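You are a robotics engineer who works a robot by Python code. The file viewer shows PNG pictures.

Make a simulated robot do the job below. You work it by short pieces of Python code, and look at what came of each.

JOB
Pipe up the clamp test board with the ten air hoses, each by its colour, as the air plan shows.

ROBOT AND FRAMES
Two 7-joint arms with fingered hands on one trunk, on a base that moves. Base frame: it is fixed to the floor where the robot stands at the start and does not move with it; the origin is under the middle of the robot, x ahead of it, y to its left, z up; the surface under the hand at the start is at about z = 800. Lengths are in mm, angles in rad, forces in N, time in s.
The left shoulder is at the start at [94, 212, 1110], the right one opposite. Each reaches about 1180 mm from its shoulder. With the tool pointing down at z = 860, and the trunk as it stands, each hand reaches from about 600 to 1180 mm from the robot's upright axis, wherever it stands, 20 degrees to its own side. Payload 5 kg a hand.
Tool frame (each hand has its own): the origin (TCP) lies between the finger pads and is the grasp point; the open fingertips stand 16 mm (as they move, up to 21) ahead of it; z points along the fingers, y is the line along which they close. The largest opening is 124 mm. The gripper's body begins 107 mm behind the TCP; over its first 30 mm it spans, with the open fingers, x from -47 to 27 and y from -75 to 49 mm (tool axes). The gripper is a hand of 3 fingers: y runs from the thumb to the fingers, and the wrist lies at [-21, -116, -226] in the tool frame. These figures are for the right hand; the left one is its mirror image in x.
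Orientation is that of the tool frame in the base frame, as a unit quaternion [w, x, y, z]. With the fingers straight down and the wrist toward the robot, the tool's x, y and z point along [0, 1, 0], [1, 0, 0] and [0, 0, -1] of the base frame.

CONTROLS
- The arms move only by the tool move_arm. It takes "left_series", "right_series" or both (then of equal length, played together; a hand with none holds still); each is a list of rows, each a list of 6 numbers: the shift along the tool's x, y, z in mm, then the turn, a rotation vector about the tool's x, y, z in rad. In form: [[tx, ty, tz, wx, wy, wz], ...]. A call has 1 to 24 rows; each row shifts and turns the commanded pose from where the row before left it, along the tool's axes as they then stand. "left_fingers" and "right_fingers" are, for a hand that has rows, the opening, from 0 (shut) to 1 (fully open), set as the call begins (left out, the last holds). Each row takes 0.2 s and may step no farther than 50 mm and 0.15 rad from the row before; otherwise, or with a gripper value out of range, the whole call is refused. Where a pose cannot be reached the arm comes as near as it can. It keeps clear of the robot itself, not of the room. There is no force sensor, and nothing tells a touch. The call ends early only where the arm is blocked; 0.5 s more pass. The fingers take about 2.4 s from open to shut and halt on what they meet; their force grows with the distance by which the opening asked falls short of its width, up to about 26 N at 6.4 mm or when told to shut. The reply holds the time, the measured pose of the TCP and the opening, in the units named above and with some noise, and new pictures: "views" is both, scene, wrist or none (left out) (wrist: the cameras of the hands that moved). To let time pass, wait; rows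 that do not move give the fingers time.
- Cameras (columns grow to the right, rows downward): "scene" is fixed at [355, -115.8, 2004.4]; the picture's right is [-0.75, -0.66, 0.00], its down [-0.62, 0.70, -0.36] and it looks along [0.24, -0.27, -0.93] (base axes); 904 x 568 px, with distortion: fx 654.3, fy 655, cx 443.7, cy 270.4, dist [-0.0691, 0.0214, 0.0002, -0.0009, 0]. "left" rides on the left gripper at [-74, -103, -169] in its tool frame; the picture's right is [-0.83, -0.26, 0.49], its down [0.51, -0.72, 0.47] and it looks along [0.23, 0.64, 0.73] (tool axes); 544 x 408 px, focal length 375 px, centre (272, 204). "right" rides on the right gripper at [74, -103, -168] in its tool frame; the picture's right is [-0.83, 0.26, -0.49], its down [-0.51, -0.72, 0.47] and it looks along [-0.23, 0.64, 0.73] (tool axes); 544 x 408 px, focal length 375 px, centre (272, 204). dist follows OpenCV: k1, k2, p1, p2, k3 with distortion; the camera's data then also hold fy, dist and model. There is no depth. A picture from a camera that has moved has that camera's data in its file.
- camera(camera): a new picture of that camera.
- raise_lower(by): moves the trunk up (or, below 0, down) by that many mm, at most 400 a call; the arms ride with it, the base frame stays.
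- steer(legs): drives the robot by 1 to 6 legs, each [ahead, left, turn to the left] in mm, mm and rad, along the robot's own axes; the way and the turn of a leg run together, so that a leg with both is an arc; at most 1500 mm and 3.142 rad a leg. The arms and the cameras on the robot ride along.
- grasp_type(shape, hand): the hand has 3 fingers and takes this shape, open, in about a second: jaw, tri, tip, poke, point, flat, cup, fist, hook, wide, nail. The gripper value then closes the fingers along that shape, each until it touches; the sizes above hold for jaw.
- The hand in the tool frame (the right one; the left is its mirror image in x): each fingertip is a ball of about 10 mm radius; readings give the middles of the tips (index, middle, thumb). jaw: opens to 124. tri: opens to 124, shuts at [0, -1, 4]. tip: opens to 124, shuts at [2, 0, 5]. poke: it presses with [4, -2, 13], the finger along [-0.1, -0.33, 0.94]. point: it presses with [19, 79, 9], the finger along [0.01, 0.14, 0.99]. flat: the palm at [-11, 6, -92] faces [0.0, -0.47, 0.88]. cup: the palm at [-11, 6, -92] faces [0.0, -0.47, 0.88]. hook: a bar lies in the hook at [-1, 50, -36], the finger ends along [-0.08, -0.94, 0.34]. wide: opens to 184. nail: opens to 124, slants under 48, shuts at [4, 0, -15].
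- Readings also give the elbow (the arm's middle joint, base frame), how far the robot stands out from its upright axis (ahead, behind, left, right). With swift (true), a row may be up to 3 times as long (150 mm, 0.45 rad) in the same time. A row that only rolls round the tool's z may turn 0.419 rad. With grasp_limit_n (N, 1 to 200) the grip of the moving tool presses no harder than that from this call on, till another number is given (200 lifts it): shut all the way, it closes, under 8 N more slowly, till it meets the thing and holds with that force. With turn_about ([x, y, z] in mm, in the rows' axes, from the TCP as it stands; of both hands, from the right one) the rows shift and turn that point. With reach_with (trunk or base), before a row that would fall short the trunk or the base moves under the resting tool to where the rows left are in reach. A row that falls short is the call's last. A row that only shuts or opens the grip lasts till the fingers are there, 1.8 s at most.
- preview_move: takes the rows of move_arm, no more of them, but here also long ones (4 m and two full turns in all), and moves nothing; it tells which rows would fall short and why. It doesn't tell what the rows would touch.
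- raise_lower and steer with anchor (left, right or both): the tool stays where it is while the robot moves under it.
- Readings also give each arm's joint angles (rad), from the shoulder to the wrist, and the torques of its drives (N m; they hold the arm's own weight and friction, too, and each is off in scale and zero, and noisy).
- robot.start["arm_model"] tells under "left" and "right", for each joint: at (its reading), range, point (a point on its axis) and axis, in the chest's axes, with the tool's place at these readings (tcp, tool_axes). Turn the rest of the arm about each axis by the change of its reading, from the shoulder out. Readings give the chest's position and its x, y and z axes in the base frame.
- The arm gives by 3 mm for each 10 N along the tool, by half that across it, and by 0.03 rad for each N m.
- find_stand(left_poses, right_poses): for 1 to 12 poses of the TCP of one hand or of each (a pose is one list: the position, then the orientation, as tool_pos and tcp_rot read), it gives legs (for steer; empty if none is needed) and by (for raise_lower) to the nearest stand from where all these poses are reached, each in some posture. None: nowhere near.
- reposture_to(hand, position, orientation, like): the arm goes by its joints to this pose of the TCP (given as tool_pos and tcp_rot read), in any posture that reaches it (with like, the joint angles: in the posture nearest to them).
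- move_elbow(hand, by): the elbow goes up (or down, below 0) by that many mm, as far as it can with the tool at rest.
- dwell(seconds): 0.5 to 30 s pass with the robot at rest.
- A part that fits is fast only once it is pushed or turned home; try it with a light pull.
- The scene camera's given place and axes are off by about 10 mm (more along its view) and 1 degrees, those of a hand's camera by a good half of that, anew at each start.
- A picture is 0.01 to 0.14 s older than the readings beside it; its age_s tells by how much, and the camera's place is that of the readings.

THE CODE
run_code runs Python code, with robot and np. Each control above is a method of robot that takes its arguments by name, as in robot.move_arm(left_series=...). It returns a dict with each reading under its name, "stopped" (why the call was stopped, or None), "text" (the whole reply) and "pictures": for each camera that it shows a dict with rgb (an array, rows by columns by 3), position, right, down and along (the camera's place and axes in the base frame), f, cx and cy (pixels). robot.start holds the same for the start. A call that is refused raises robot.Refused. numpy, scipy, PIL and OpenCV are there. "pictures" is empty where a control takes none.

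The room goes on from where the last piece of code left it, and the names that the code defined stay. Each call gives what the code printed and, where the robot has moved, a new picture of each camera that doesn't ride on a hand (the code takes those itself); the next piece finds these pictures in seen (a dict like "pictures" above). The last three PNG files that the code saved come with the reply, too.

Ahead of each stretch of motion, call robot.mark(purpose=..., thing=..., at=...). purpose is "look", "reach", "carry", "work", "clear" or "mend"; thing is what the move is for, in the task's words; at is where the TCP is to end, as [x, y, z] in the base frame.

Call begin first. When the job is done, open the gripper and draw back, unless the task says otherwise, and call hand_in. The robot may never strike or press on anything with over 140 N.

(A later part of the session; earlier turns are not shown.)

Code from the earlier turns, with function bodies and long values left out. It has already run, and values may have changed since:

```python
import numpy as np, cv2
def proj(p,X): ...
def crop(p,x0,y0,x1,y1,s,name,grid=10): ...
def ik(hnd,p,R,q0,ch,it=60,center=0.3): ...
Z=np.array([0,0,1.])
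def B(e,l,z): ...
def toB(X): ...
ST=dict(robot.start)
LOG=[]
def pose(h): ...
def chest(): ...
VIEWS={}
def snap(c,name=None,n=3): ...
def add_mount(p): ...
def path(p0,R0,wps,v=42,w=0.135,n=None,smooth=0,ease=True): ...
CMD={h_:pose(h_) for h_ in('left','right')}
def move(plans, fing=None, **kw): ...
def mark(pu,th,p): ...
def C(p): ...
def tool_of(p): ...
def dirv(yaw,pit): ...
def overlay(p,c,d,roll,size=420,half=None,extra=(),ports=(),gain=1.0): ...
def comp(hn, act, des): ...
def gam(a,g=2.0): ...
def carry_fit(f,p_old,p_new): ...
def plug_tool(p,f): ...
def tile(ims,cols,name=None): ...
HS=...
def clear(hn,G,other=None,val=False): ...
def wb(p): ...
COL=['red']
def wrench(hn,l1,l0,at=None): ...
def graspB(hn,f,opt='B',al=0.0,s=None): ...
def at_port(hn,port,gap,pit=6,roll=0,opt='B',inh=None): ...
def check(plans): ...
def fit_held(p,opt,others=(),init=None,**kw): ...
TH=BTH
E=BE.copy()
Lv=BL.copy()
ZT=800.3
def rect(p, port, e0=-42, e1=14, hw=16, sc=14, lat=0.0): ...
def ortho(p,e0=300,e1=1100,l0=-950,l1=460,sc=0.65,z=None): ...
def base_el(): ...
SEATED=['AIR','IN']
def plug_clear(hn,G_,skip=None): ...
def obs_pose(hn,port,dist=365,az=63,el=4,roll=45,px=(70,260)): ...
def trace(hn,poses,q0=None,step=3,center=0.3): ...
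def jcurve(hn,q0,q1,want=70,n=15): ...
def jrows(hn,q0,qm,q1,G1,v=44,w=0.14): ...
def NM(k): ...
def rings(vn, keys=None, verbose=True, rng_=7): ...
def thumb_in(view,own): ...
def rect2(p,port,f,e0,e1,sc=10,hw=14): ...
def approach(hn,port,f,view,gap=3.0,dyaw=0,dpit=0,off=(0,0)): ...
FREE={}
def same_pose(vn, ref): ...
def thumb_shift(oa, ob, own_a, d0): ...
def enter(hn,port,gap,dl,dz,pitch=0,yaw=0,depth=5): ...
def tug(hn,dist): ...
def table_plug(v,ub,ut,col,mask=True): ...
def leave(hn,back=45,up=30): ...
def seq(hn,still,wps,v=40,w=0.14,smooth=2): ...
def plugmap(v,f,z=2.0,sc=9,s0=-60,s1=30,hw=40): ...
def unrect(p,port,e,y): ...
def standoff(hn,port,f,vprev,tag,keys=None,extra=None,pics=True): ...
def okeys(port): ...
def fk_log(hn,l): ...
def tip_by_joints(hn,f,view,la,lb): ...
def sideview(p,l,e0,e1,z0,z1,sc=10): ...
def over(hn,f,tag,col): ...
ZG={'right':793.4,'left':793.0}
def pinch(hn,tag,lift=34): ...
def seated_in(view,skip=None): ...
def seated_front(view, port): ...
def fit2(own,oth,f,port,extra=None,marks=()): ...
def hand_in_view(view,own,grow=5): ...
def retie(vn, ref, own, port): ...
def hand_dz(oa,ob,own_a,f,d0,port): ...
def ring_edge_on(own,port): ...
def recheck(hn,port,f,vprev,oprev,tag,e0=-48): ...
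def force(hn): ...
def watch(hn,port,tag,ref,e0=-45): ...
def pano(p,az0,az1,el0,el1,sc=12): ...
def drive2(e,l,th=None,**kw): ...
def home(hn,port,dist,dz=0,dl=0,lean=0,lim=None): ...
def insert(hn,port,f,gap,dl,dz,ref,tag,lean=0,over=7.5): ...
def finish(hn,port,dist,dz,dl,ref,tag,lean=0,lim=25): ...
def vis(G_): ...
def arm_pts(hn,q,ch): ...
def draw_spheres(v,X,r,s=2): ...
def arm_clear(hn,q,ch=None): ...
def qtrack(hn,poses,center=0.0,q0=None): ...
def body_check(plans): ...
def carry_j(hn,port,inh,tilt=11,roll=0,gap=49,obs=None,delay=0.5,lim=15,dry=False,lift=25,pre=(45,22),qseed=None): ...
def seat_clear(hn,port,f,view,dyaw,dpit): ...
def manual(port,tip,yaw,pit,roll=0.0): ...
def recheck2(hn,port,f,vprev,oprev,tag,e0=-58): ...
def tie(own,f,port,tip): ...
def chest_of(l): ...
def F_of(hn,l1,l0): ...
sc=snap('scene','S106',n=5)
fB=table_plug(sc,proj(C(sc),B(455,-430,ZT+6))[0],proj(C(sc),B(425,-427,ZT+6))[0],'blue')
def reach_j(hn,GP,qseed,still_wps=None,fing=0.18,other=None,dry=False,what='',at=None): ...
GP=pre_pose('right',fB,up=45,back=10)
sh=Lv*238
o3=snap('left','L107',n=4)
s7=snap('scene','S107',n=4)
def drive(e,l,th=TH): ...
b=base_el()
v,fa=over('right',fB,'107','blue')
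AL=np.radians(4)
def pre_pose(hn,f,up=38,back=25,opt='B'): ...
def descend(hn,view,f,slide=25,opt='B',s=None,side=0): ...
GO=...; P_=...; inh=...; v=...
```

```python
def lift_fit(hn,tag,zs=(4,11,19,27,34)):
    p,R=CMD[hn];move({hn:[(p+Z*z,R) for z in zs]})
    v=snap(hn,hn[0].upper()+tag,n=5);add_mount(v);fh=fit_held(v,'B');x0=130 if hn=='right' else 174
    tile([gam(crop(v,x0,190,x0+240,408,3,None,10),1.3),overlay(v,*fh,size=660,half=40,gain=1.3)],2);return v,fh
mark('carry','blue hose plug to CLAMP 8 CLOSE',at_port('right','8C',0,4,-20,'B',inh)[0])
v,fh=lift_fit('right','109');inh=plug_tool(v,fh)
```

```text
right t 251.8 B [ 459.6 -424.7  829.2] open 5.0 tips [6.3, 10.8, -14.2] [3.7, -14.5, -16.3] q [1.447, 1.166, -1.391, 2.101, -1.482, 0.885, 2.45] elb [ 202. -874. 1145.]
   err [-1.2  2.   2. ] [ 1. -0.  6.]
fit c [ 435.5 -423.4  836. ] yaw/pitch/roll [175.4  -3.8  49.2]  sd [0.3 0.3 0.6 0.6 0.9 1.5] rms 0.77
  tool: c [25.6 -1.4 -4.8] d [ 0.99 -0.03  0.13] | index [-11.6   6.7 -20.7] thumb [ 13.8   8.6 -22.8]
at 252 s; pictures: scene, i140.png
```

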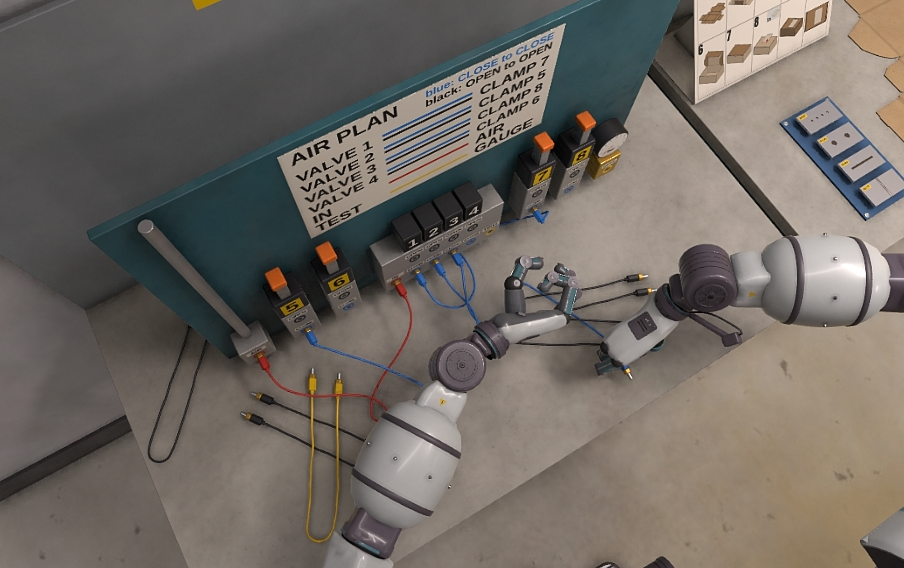

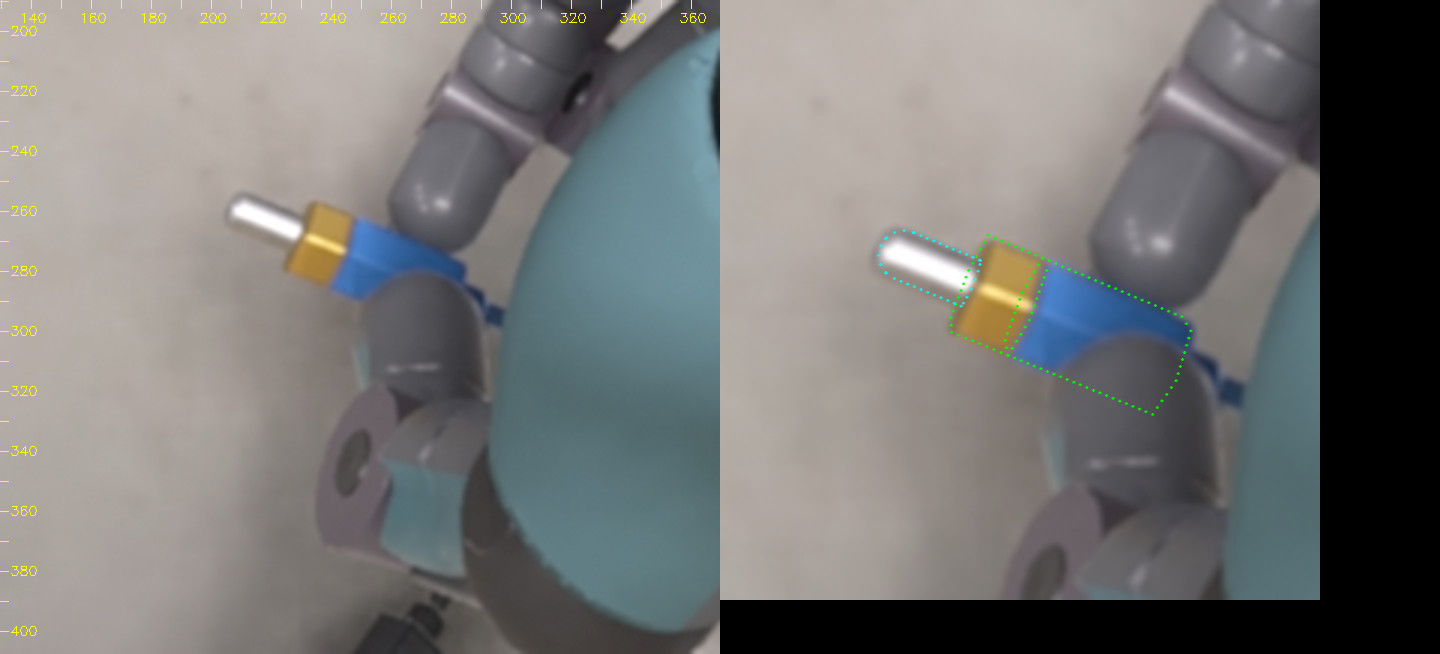

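```python
P_=carry_j('right','8C',inh,11,-20,obs=GO,delay=1.0)
def standoff2(hn,port,f,vprev,tag,keys=None,extra=None,pics=True):
    ot='right' if hn=='left' else 'left';a,b=hn[0].upper()+tag,ot[0].upper()+tag
    own=snap(hn,a,n=5);add_mount(own);oth=snap(ot,b,n=5);rings(a);rings(b,keys or okeys(port));oth['mate']=own
    fb=carry_fit(f,vprev,own);f2=fit2(own,oth,fb,port,extra)
    if pics: tile([gam(crop(own,0,0,544,408,2,None,20),1.3),gam(crop(oth,0,0,544,408,2,None,20),1.3)],2)
    tile([rect2(own,port,f2,-85,10),rect2(oth,port,f2,-85,10)],2)
    tile([rect(own,port,-82,12,13,20),rect(oth,port,-82,12,13,20)],1)
    return own,oth,f2
own,oth,f2=standoff2('right','8C',fh,v,'110')
```

```text
plug pitch 3.4 | seated board 7.4(#19,box13) table 66(#0) (np.float64(43.6), '7C', 11) cam e 803.6
q1 [ 1.93  0.94 -1.73  1.86 -1.99  1.53 -0.5 ] 0.0 0.48
right: n 26 board 26@25 table 48@0 | left: n 26 board 110@0 table 78@0 | hands 65@0 | every row is in reach | every row is in reach
right arm: board 73@25 table 204 | left arm: board 156@6 table 86 | arms apart 65@0
[np.float64(152.8), np.float64(140.9), np.float64(129.4), np.float64(118.9), np.float64(110.3), np.float64(95.4), np.float64(75.2), np.float64(59.5)]
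   0 [ 1.46  1.18 -1.38  2.11 -1.47  0.9   2.38] err 0.0 mg 0.40 elb [ 202. -876. 1153.] wr [ 485. -546. 1069.]
   25 [ 1.78  0.88 -1.57  1.72 -2.05  1.55 -0.6 ] err 0.0 mg 0.45 elb [ 339. -793. 1183.] wr [ 654. -490. 1110.]
right t 257.2 B [ 675.  -520.2  887.3] open 4.0 tips [6.3, 10.8, -14.2] [2.8, -16.0, -16.1] q [1.82, 0.935, -1.581, 1.845, -2.019, 1.592, -0.529] elb [ 323. -812. 1196.]
   err [-1.1  1.4 -0.1] [-0.  7. -1.]
left t 257.2 B [ 656.2 -377.5  972.2] open 20.3 tips [-5.8, 20.1, -13.0] [-2.5, -20.7, -15.6] q [1.204, 0.604, -1.094, 1.799, -0.881, 0.426, -0.014] elb [316. 219. 968.]
   err [-1.4  2.5  0.5] [ 7. -0.  7.]
right t 258.8 B [ 716.9 -522.6  865.4] open 4.0 tips [5.8, 12.2, -13.4] [2.8, -16.0, -16.1] q [1.801, 0.871, -1.587, 1.714, -2.042, 1.552, -0.595] elb [ 343. -794. 1187.]
   err [1.1 2.3 0. ] [-2.  7.  2.]
left t 258.8 B [ 659.3 -395.8  974.5] open 20.3 tips [-5.8, 20.1, -13.0] [-2.5, -20.7, -15.6] q [1.229, 0.579, -1.124, 1.794, -0.904, 0.387, 0.012] elb [323. 210. 972.]
   err [ 1.1  3.2 -0.6] [6. 1. 4.]
R110 8C [-1.2 -0.9] 0.32; 8O [-2.1 -0.6] 0.44; GAUGE [-1.2 -2. ] 0.14
R110 ['8C', '8O', 'GAUGE'] dv [-0.3 -0.7 -0.6  4.2 -0.  -2.6] res 0.18
L110 8C [ 0.5 -1. ] 0.42; 8O [ 0.5 -1. ] 0.43
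L110 ['8C', '8O'] dv [ 0.1  0.1  0.4 -1.3 -0.2  0.5] res 0.02
fit c [ 740.9 -524.6  874.2] yaw/pitch/roll [-0.1  1.2 16.2]  sd [0.1 0.1 0.2 0.3 0.4 0.9] rms 0.96
  tip rel. port [-35.5   2.6  -1. ] r0 16.0
  tool: c [26.5 -1.2 -4.2] d [ 0.99 -0.02  0.16] | index [-14.2   1.  -22.1] thumb [ 11.6  12.7 -25. ]
at 259 s; pictures: scene, i141.png, i142.png, i143.png
```

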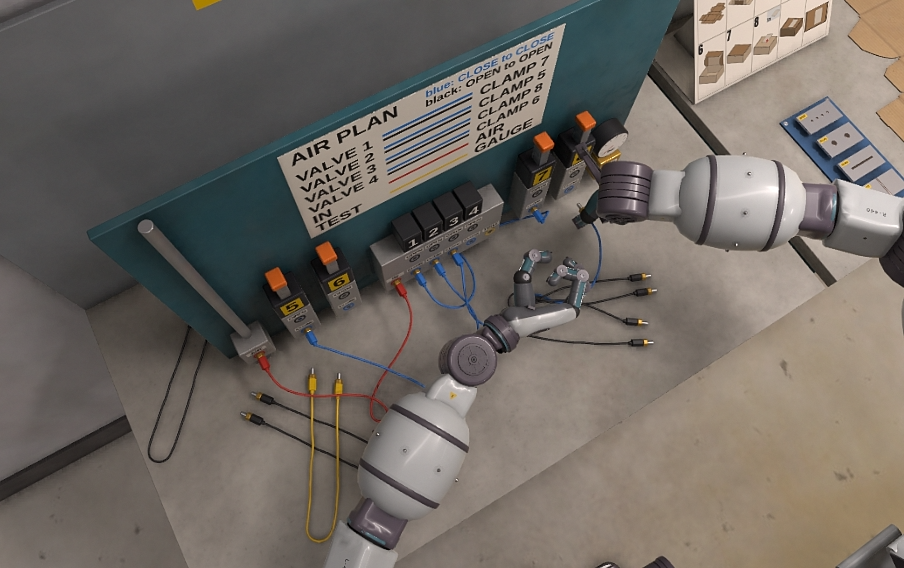

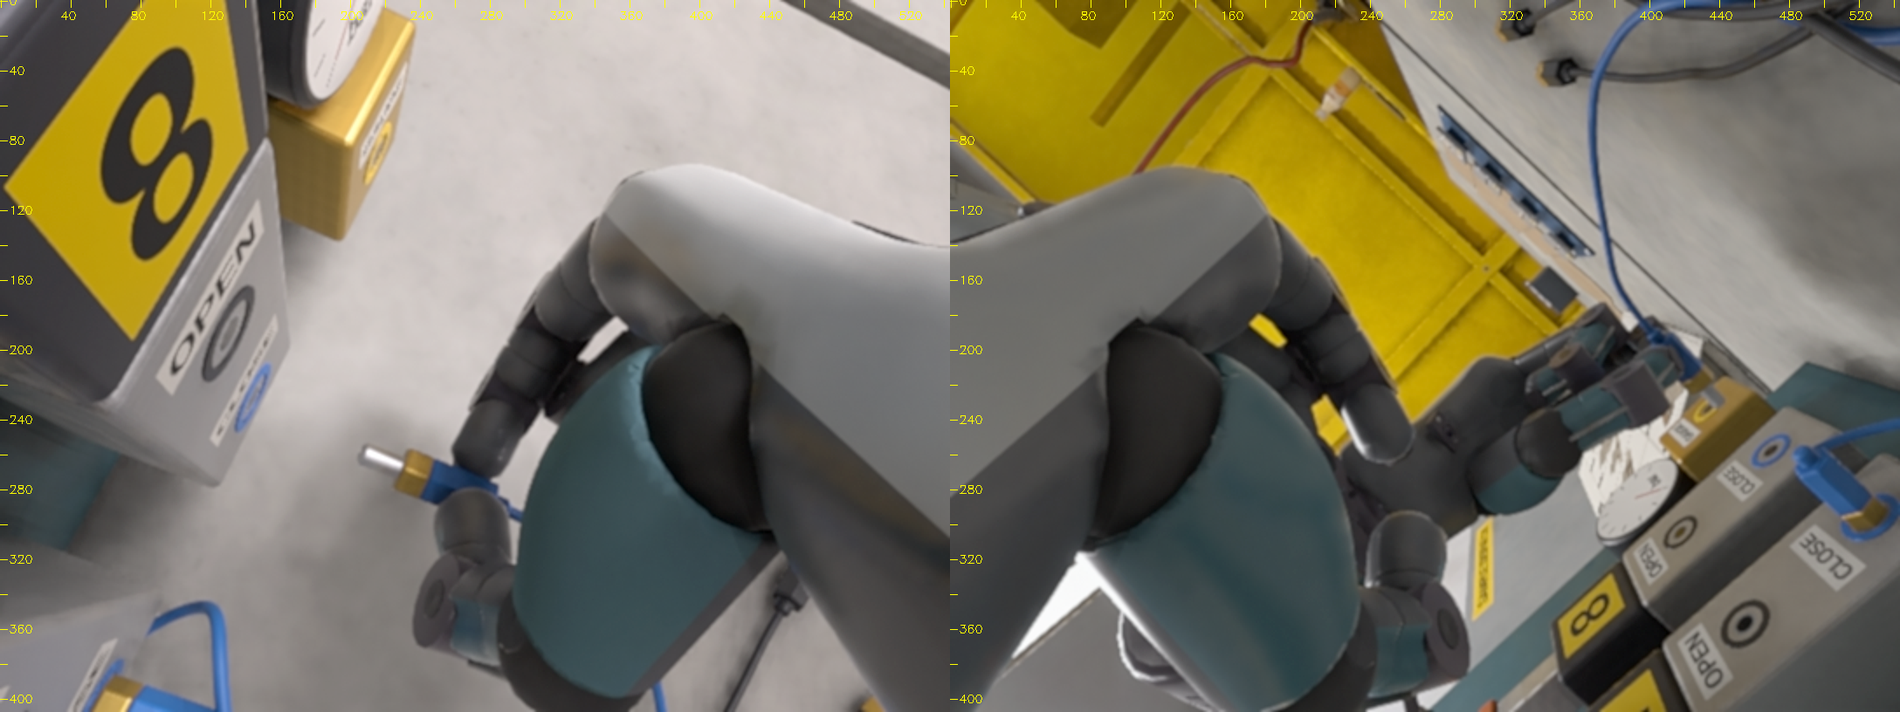

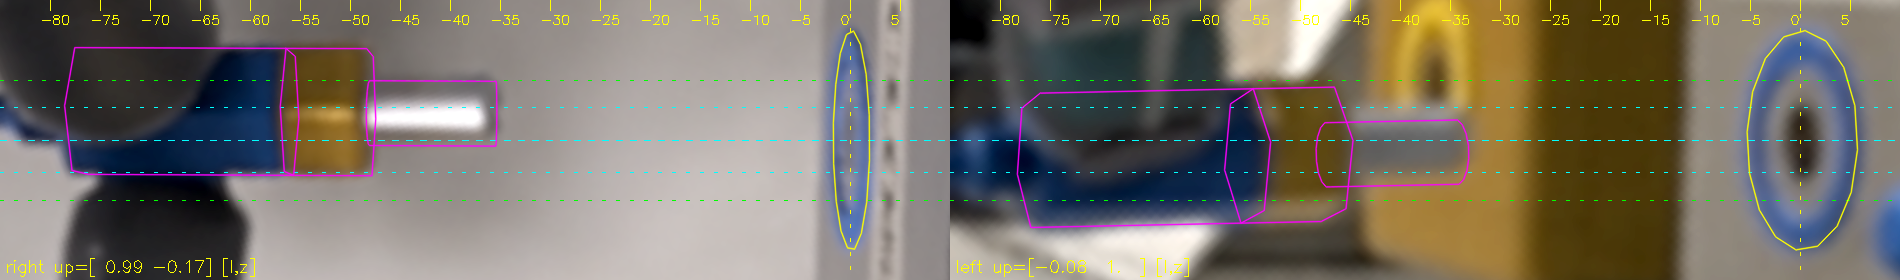

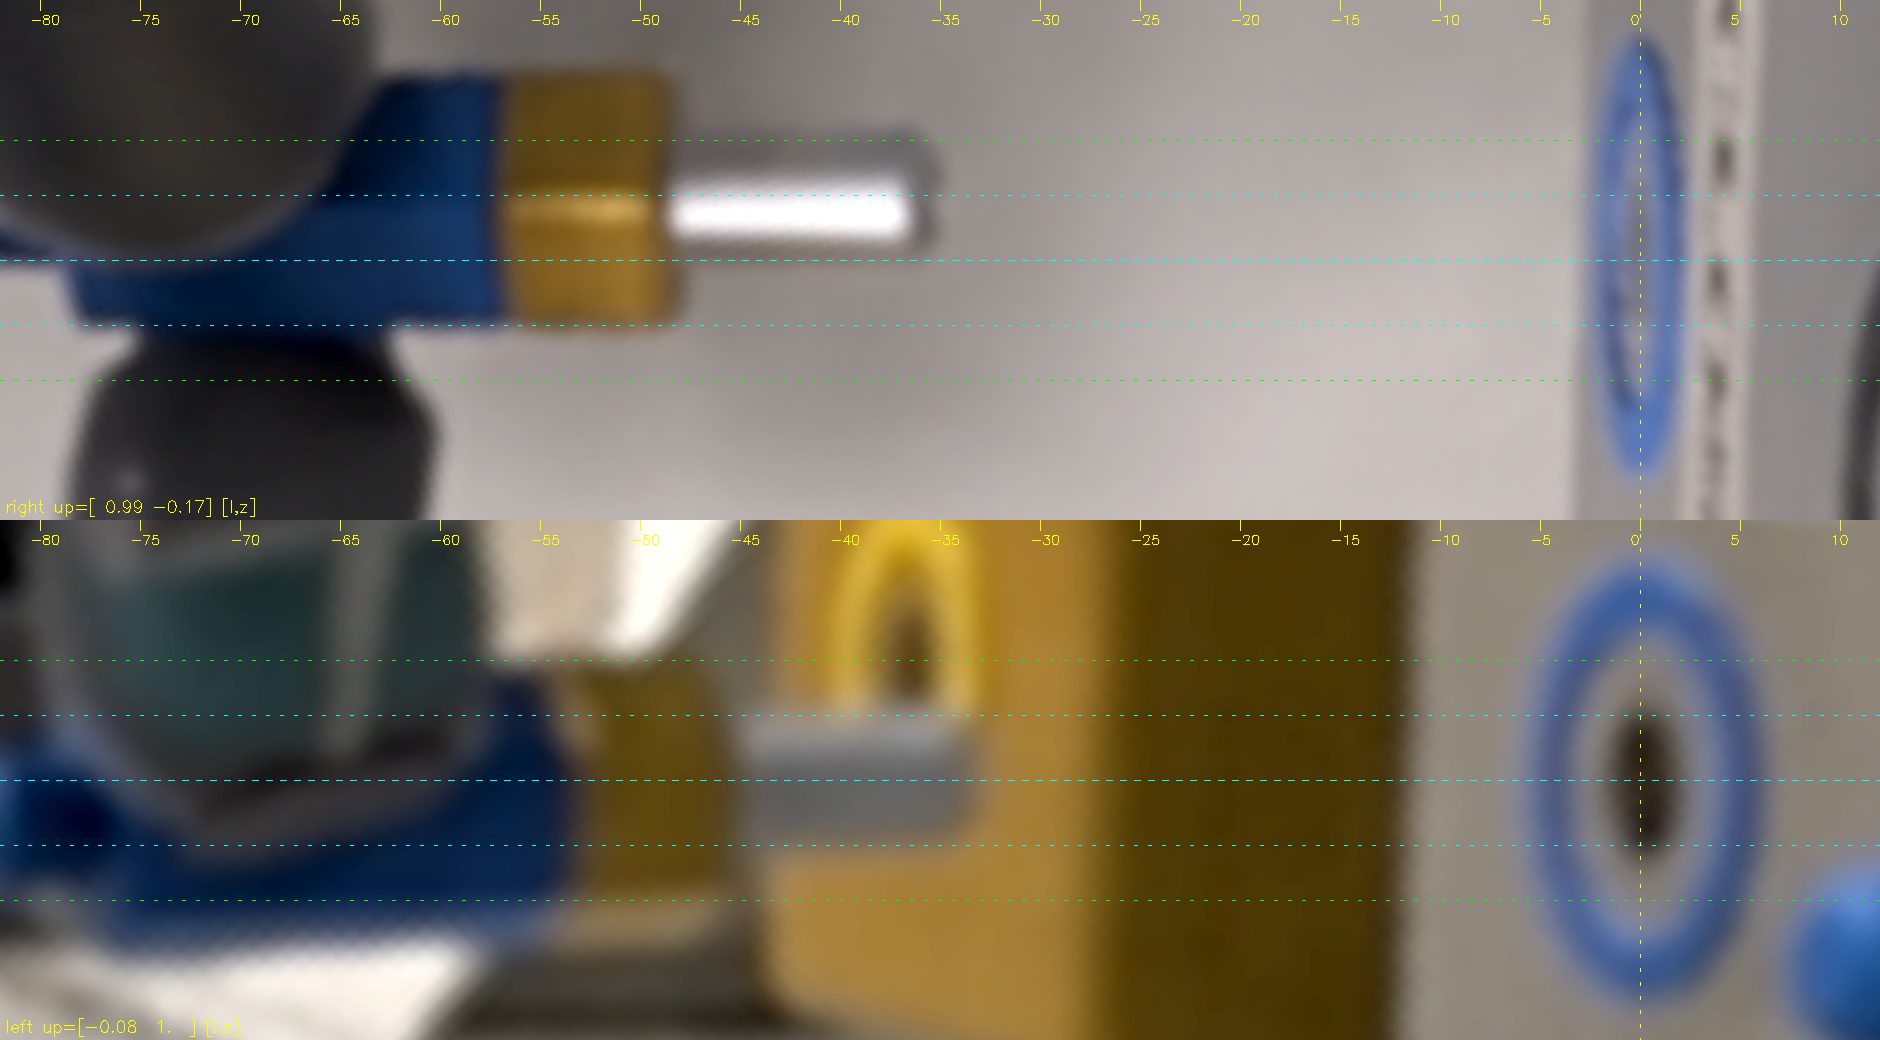

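```python
f2=manual('8C',(-35.3,3.0,0.3),0.5,2.6,f2[2])
seat_clear('right','8C',f2,own,-2.5,0)
approach('right','8C',f2,own,gap=5.5,dyaw=-2.5,dpit=0,off=(0,-0.3))
own2,oth2,fb=recheck2('right','8C',f2,own,oth,'111');oth2['mate']=own2
```

```text
seated: board 6.8(#19,box13) table 65(#0) (np.float64(42.0), '7C', 11) cam e 803.7
right t 260.7 B [ 746.  -523.9  865.8] open 4.0 tips [6.2, 11.5, -13.3] [2.8, -16.0, -16.1] q [1.803, 0.826, -1.574, 1.62, -2.033, 1.552, -0.606] elb [ 358. -775. 1181.]
   err [0.3 2.4 1. ] [-3.  5.  8.]
  by readings [-5.6  1.2 -1. ]
  watcher shift [ 0.01 -0.57] 1887 hand de,dz [3.34 1.35] corr 0.33
  ring edge-on e,y,contrast [0.4  1.5  0.44]
at 261 s; pictures: scene, i144.png
```

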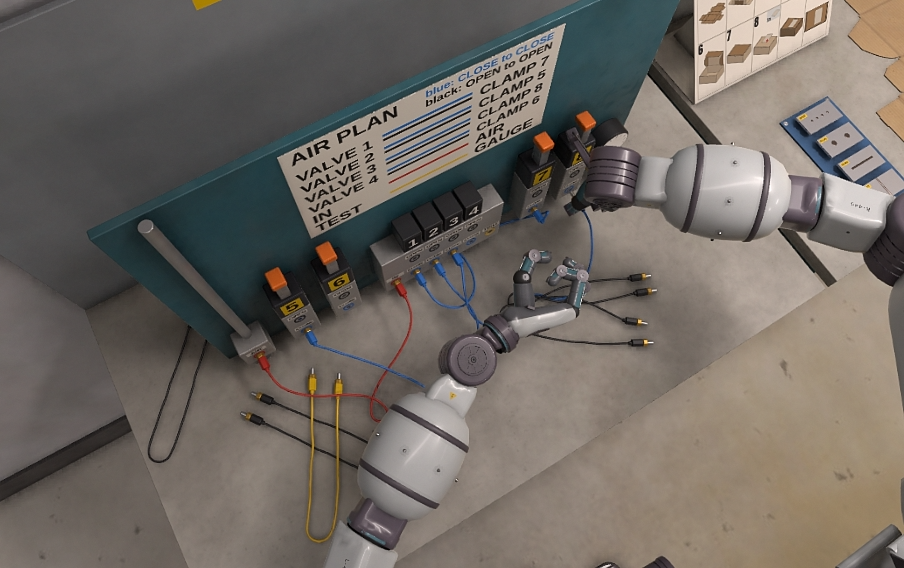

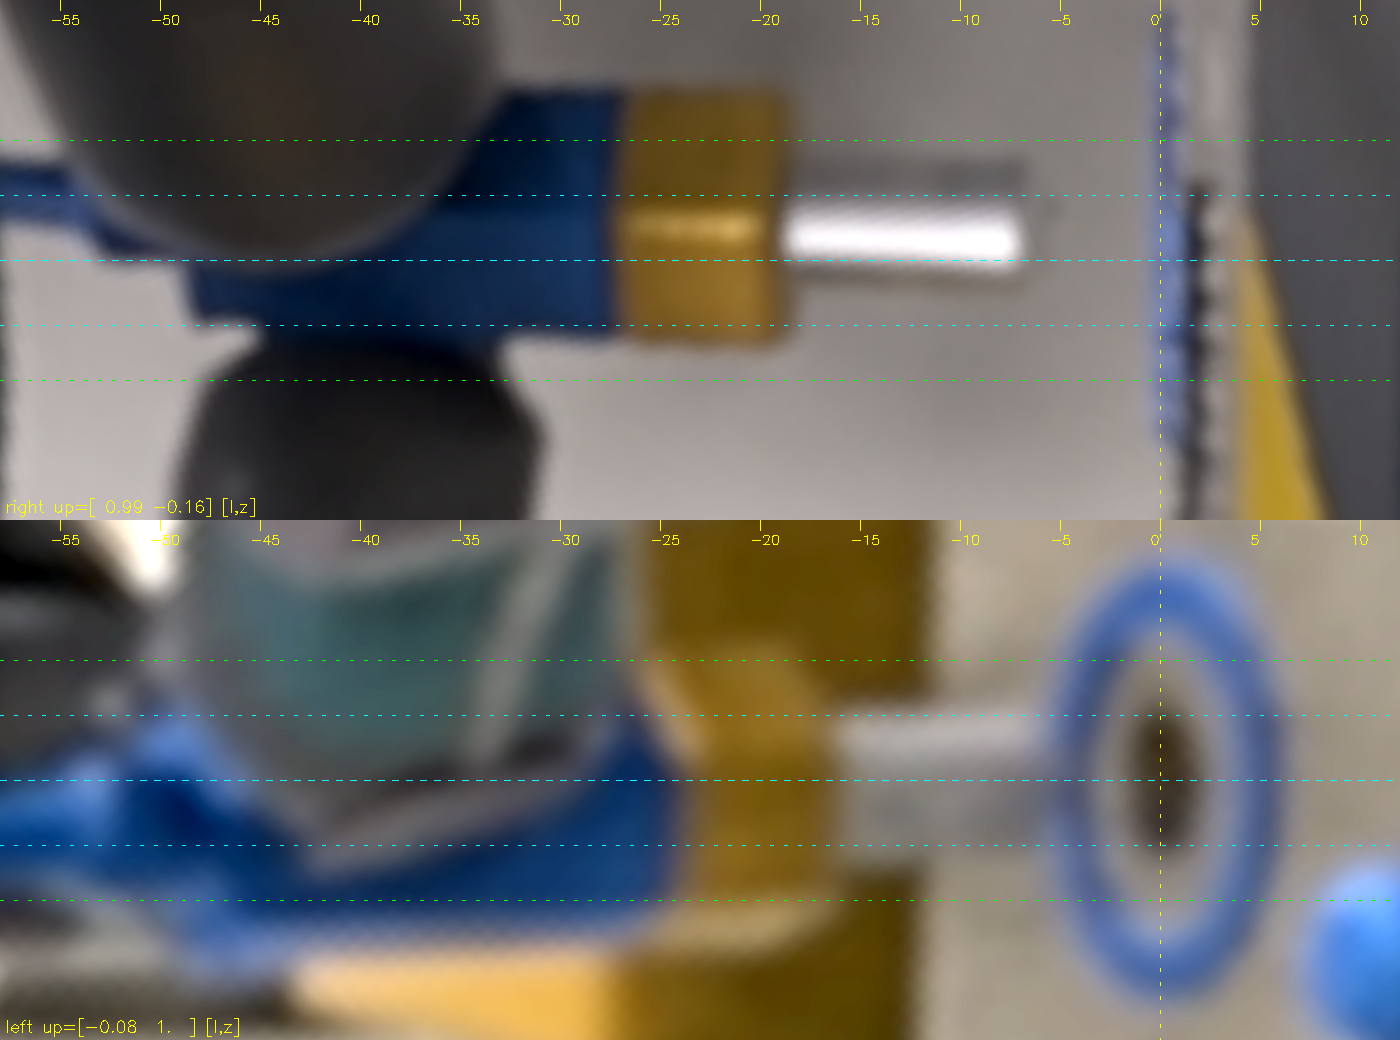

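```python
def insert2(hn,port,gap,dl,dz,pit,ref,tag,side=2.5,up=None,lean=0,over=7.0,lim=22):
    p,R=CMD[hn];t0=np.array(ST[hn+'_fingertips']);mark('work',f'{COL[0]} hose plug into {NM(port)}',p+E*(gap+12.7));d0=Lv*dl+Z*dz;sp=np.sin(np.radians(pit))
    rows=[(p+d0+E*max(0,gap-1.5),R),(p+d0+E*(gap+0.5),R),(p+d0+E*(gap+3)+Z*sp*2.5+Lv*side*.1,R),(p+d0+E*(gap+5.5)+Z*sp*6+Lv*side*.35,R)]
    move({hn:rows});wrench(hn,LOG[-1],FREE[hn]);F=force(hn);dt=np.abs(np.array(ST[hn+'_fingertips'])-t0)[[0,2]].max();ims=[watch(hn,port,tag+'a',ref,e0=-50)]
    if F[0]<7 and dt<2.6:
        home(hn,port,8.2+over,dz=18*sp if up is None else up,dl=side*.65,lean=lean,lim=lim);ims.append(watch(hn,port,tag+'b',ref,e0=-50))
    else: print('NOT FREE',F.round(1),dt)
    tile(ims,2)
insert2('right','8C',6.2,-0.2,0,2.6,oth2,'112')
```

```text
right t 261.8 B [ 755.2 -522.6  865.8] open 3.9 tips [6.2, 11.5, -13.3] [2.8, -16.0, -16.1] q [1.805, 0.808, -1.573, 1.587, -2.032, 1.55, -0.621] elb [ 362. -768. 1183.]
   err [-2.3  3.   0.7] [1. 5. 6.]
hand pushes with [ 2.6  1.8 -0. ] res [-0.1  0.1  0.1  0.1  0.4  0.   0.8] | full [ 3.4  1.9 -0.1] [-0.09  0.11  0.04]
right t 263.3 B [ 768.7 -524.8  864.5] open 3.1 tips [7.4, 10.8, -13.8] [-0.4, -14.4, -16.3] q [1.806, 0.784, -1.569, 1.539, -2.028, 1.548, -0.635] elb [ 371. -763. 1179.]
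   err [-3.9 -0.8 -1.4] [-2.  4. -2.]
hand pushes with [11.2  6.4 -0.1] res [-0.4 -1.1 -0.7  1.8  1.2  0.9  4.9] | full [15.6  3.3 -0.1] [0.63 0.82 0.47]
  camera e 809.7
at 263 s; pictures: scene, i145.png
```

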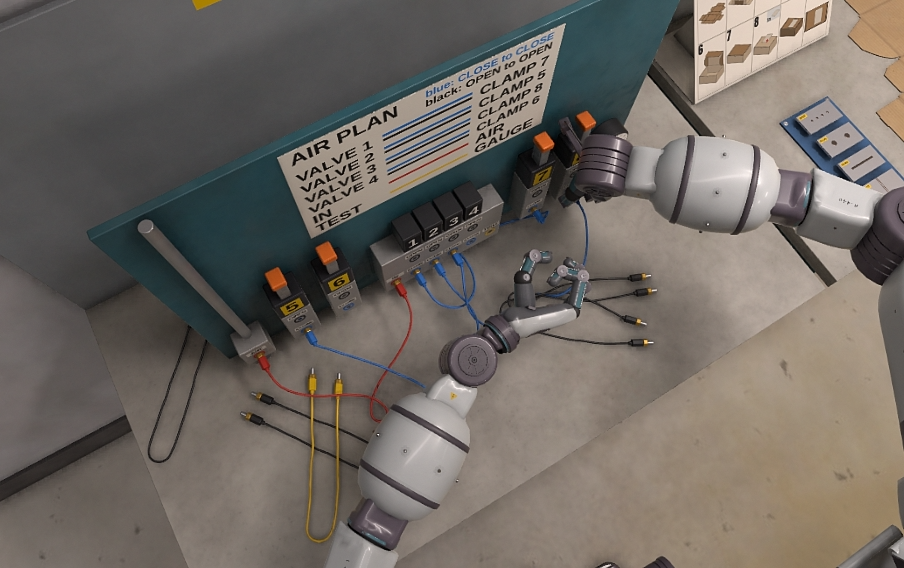

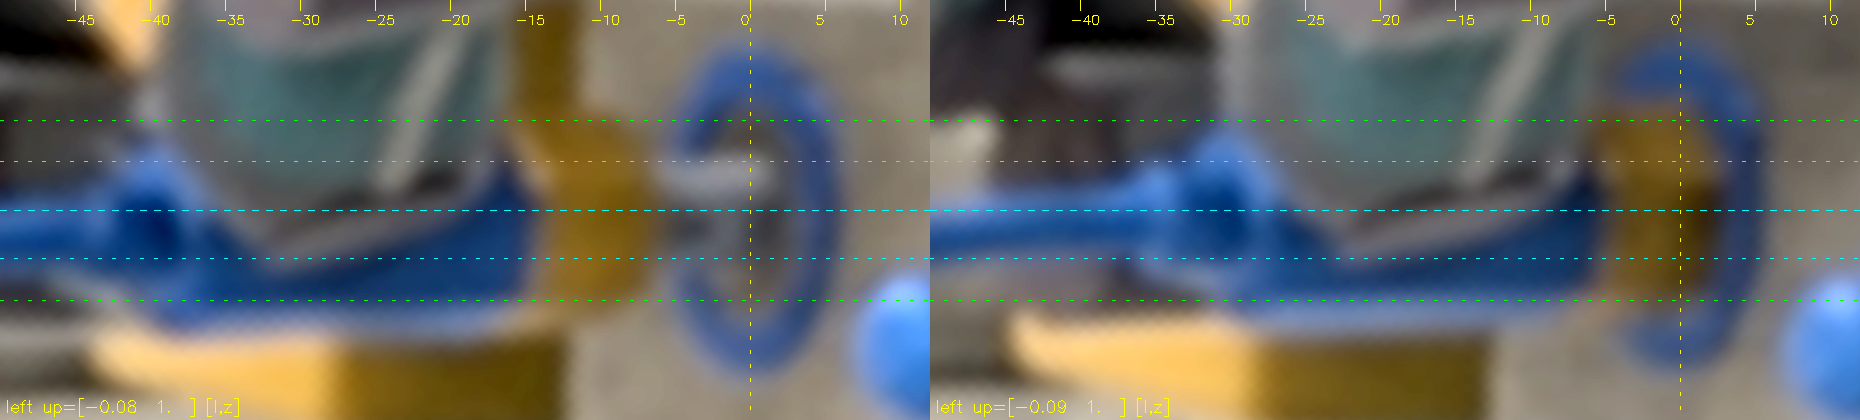

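```python
def last(hn,port,ref,tag,push=2.5,dl=0,dz=0):
    ims=[]
    if push:
        p,R=CMD[hn];move({hn:[(p+(E*push+Lv*dl+Z*dz)*.55,R),(p+E*push+Lv*dl+Z*dz,R)]});wrench(hn,LOG[-1],FREE[hn]);ims.append(watch(hn,port,tag+'a',ref,e0=-50))
    F=force(hn)
    if F[0]>13.5: tug(hn,F[0]*0.42+4.5);ims.append(watch(hn,port,tag+'b',ref,e0=-50))
    tile(ims,2)
last('right','8C',oth2,'113')
```

```text
right t 264.0 B [ 769.  -524.7  864.7] open 2.9 tips [6.7, 12.2, -14.2] [-0.4, -14.4, -16.3] q [1.806, 0.782, -1.567, 1.538, -2.028, 1.548, -0.635] elb [ 370. -759. 1181.]
   err [-6.2 -0.7 -1.2] [-2.  4. -2.]
hand pushes with [17.7  6.4 -1.6] res [-0.7 -0.7 -0.1  1.7  0.5  0.6  3.3] | full [22.6  4.3 -1.6] [0.48 1.02 0.24]
right t 264.9 B [ 767.6 -522.3  865.9] open 3.1 tips [6.7, 12.2, -14.2] [1.7, -13.8, -15.9] q [1.805, 0.792, -1.566, 1.557, -2.032, 1.55, -0.628] elb [ 367. -764. 1182.]
   err [4.4 1.7 0. ] [ 1.  1. -2.]
hand pushes with [-10.3   4.5  -0.2] res [-0.4  0.3 -0.3  1.6  1.1  0.2  3.5] | full [-3.7  4.3 -0.8] [-0.18  1.37  0.05]
at 265 s; pictures: scene, i146.png
```

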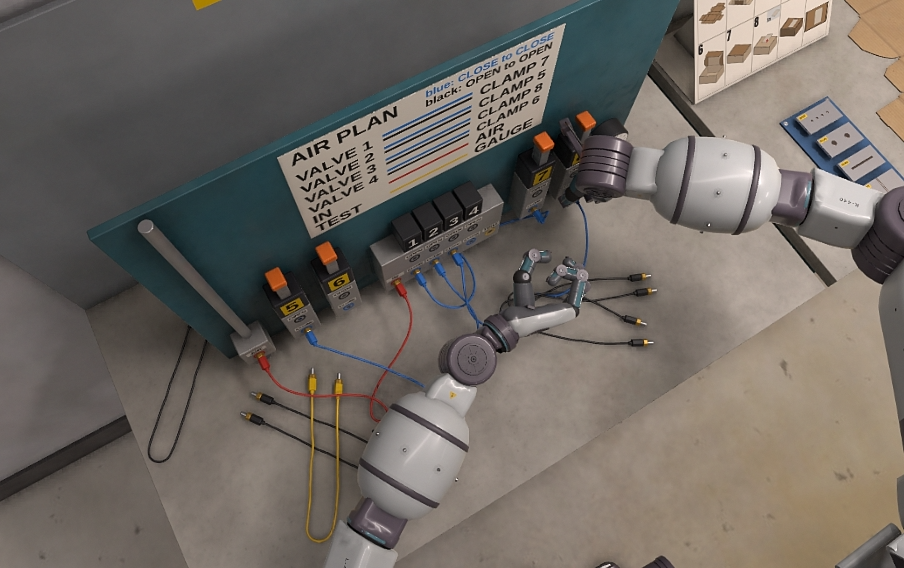

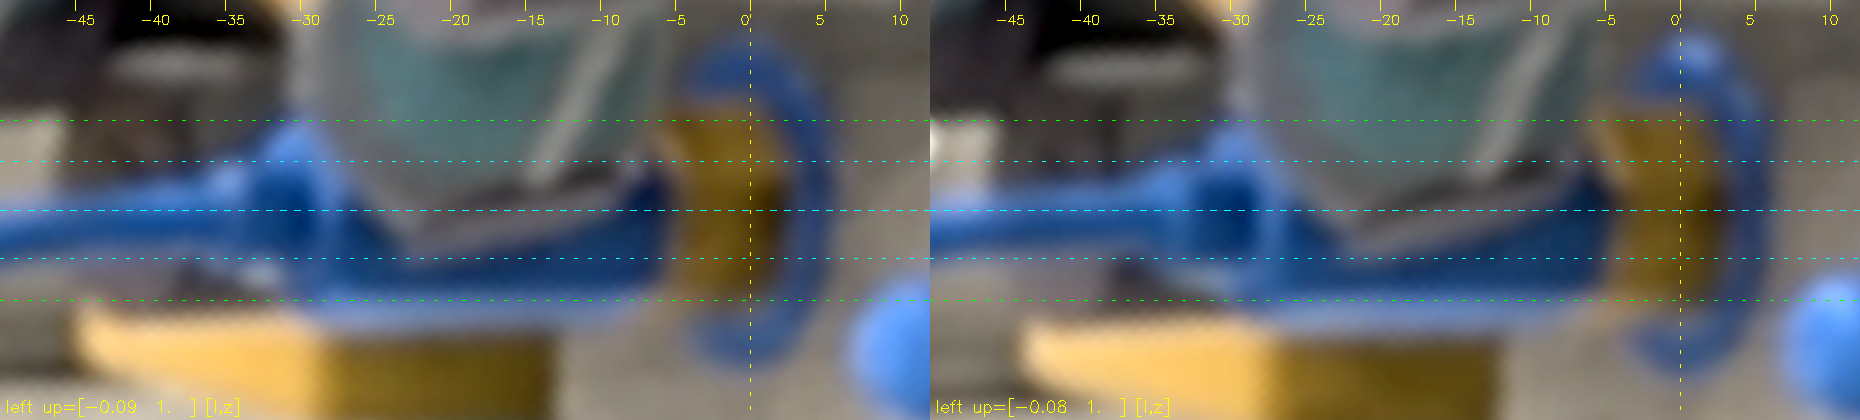

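```python
SEATED.append('8C')
print(HS.round(0).tolist());print(ST['stands out'],ST['robot x, y, heading'],toB(chest()[0]).round(),toB(chest()[1].T).round(2))
vl=VIEWS['L88'];tile([gam(ortho(vl,820,1090,-260,420,2.6),1.9)],1)
tile([gam(ortho(VIEWS['L85'],700,1090,-260,420,2.4),1.9)],1)
tile([gam(crop(VIEWS['L85'],0,0,544,408,2,None,20),1.6),gam(crop(VIEWS['L86'],0,0,544,408,2,None,20),1.6)],2)
```

```text
[[5.0, 15.0, -15.0, 10.0], [6.0, 34.0, -23.0, 11.0], [8.0, 58.0, -36.0, 12.0], [11.0, 50.0, -68.0, 12.0], [15.0, 40.0, -98.0, 13.0], [-16.0, 38.0, -32.0, 11.0], [-15.0, 8.0, -35.0, 10.0], [-16.0, 40.0, -65.0, 12.0], [-15.0, 40.0, -98.0, 13.0], [-24.0, 28.0, -112.0, 14.0], [3.0, -17.0, -17.0, 12.0], [3.0, -38.0, -28.0, 14.0], [3.0, -52.0, -55.0, 20.0], [3.0, -48.0, -90.0, 27.0], [-3.0, 12.0, -122.0, 33.0], [-8.0, -20.0, -140.0, 34.0], [-14.0, -50.0, -155.0, 36.0], [-21.0, -85.0, -185.0, 45.0], [-21.0, -116.0, -226.0, 60.0], [76.0, -110.0, -183.0, 17.0], [50.0, -105.0, -188.0, 9.0], [25.0, -98.0, -190.0, 9.0]]
[875.0, 260.0, 536.0, 609.0] [-121.3, -207.8, -0.321] [   0. -236. 1266.] [[ 0.9  -0.   -0.43]
 [ 0.    1.    0.  ]
 [ 0.43 -0.    0.9 ]]
at 265 s; pictures: i147.png, i148.png, i149.png
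```

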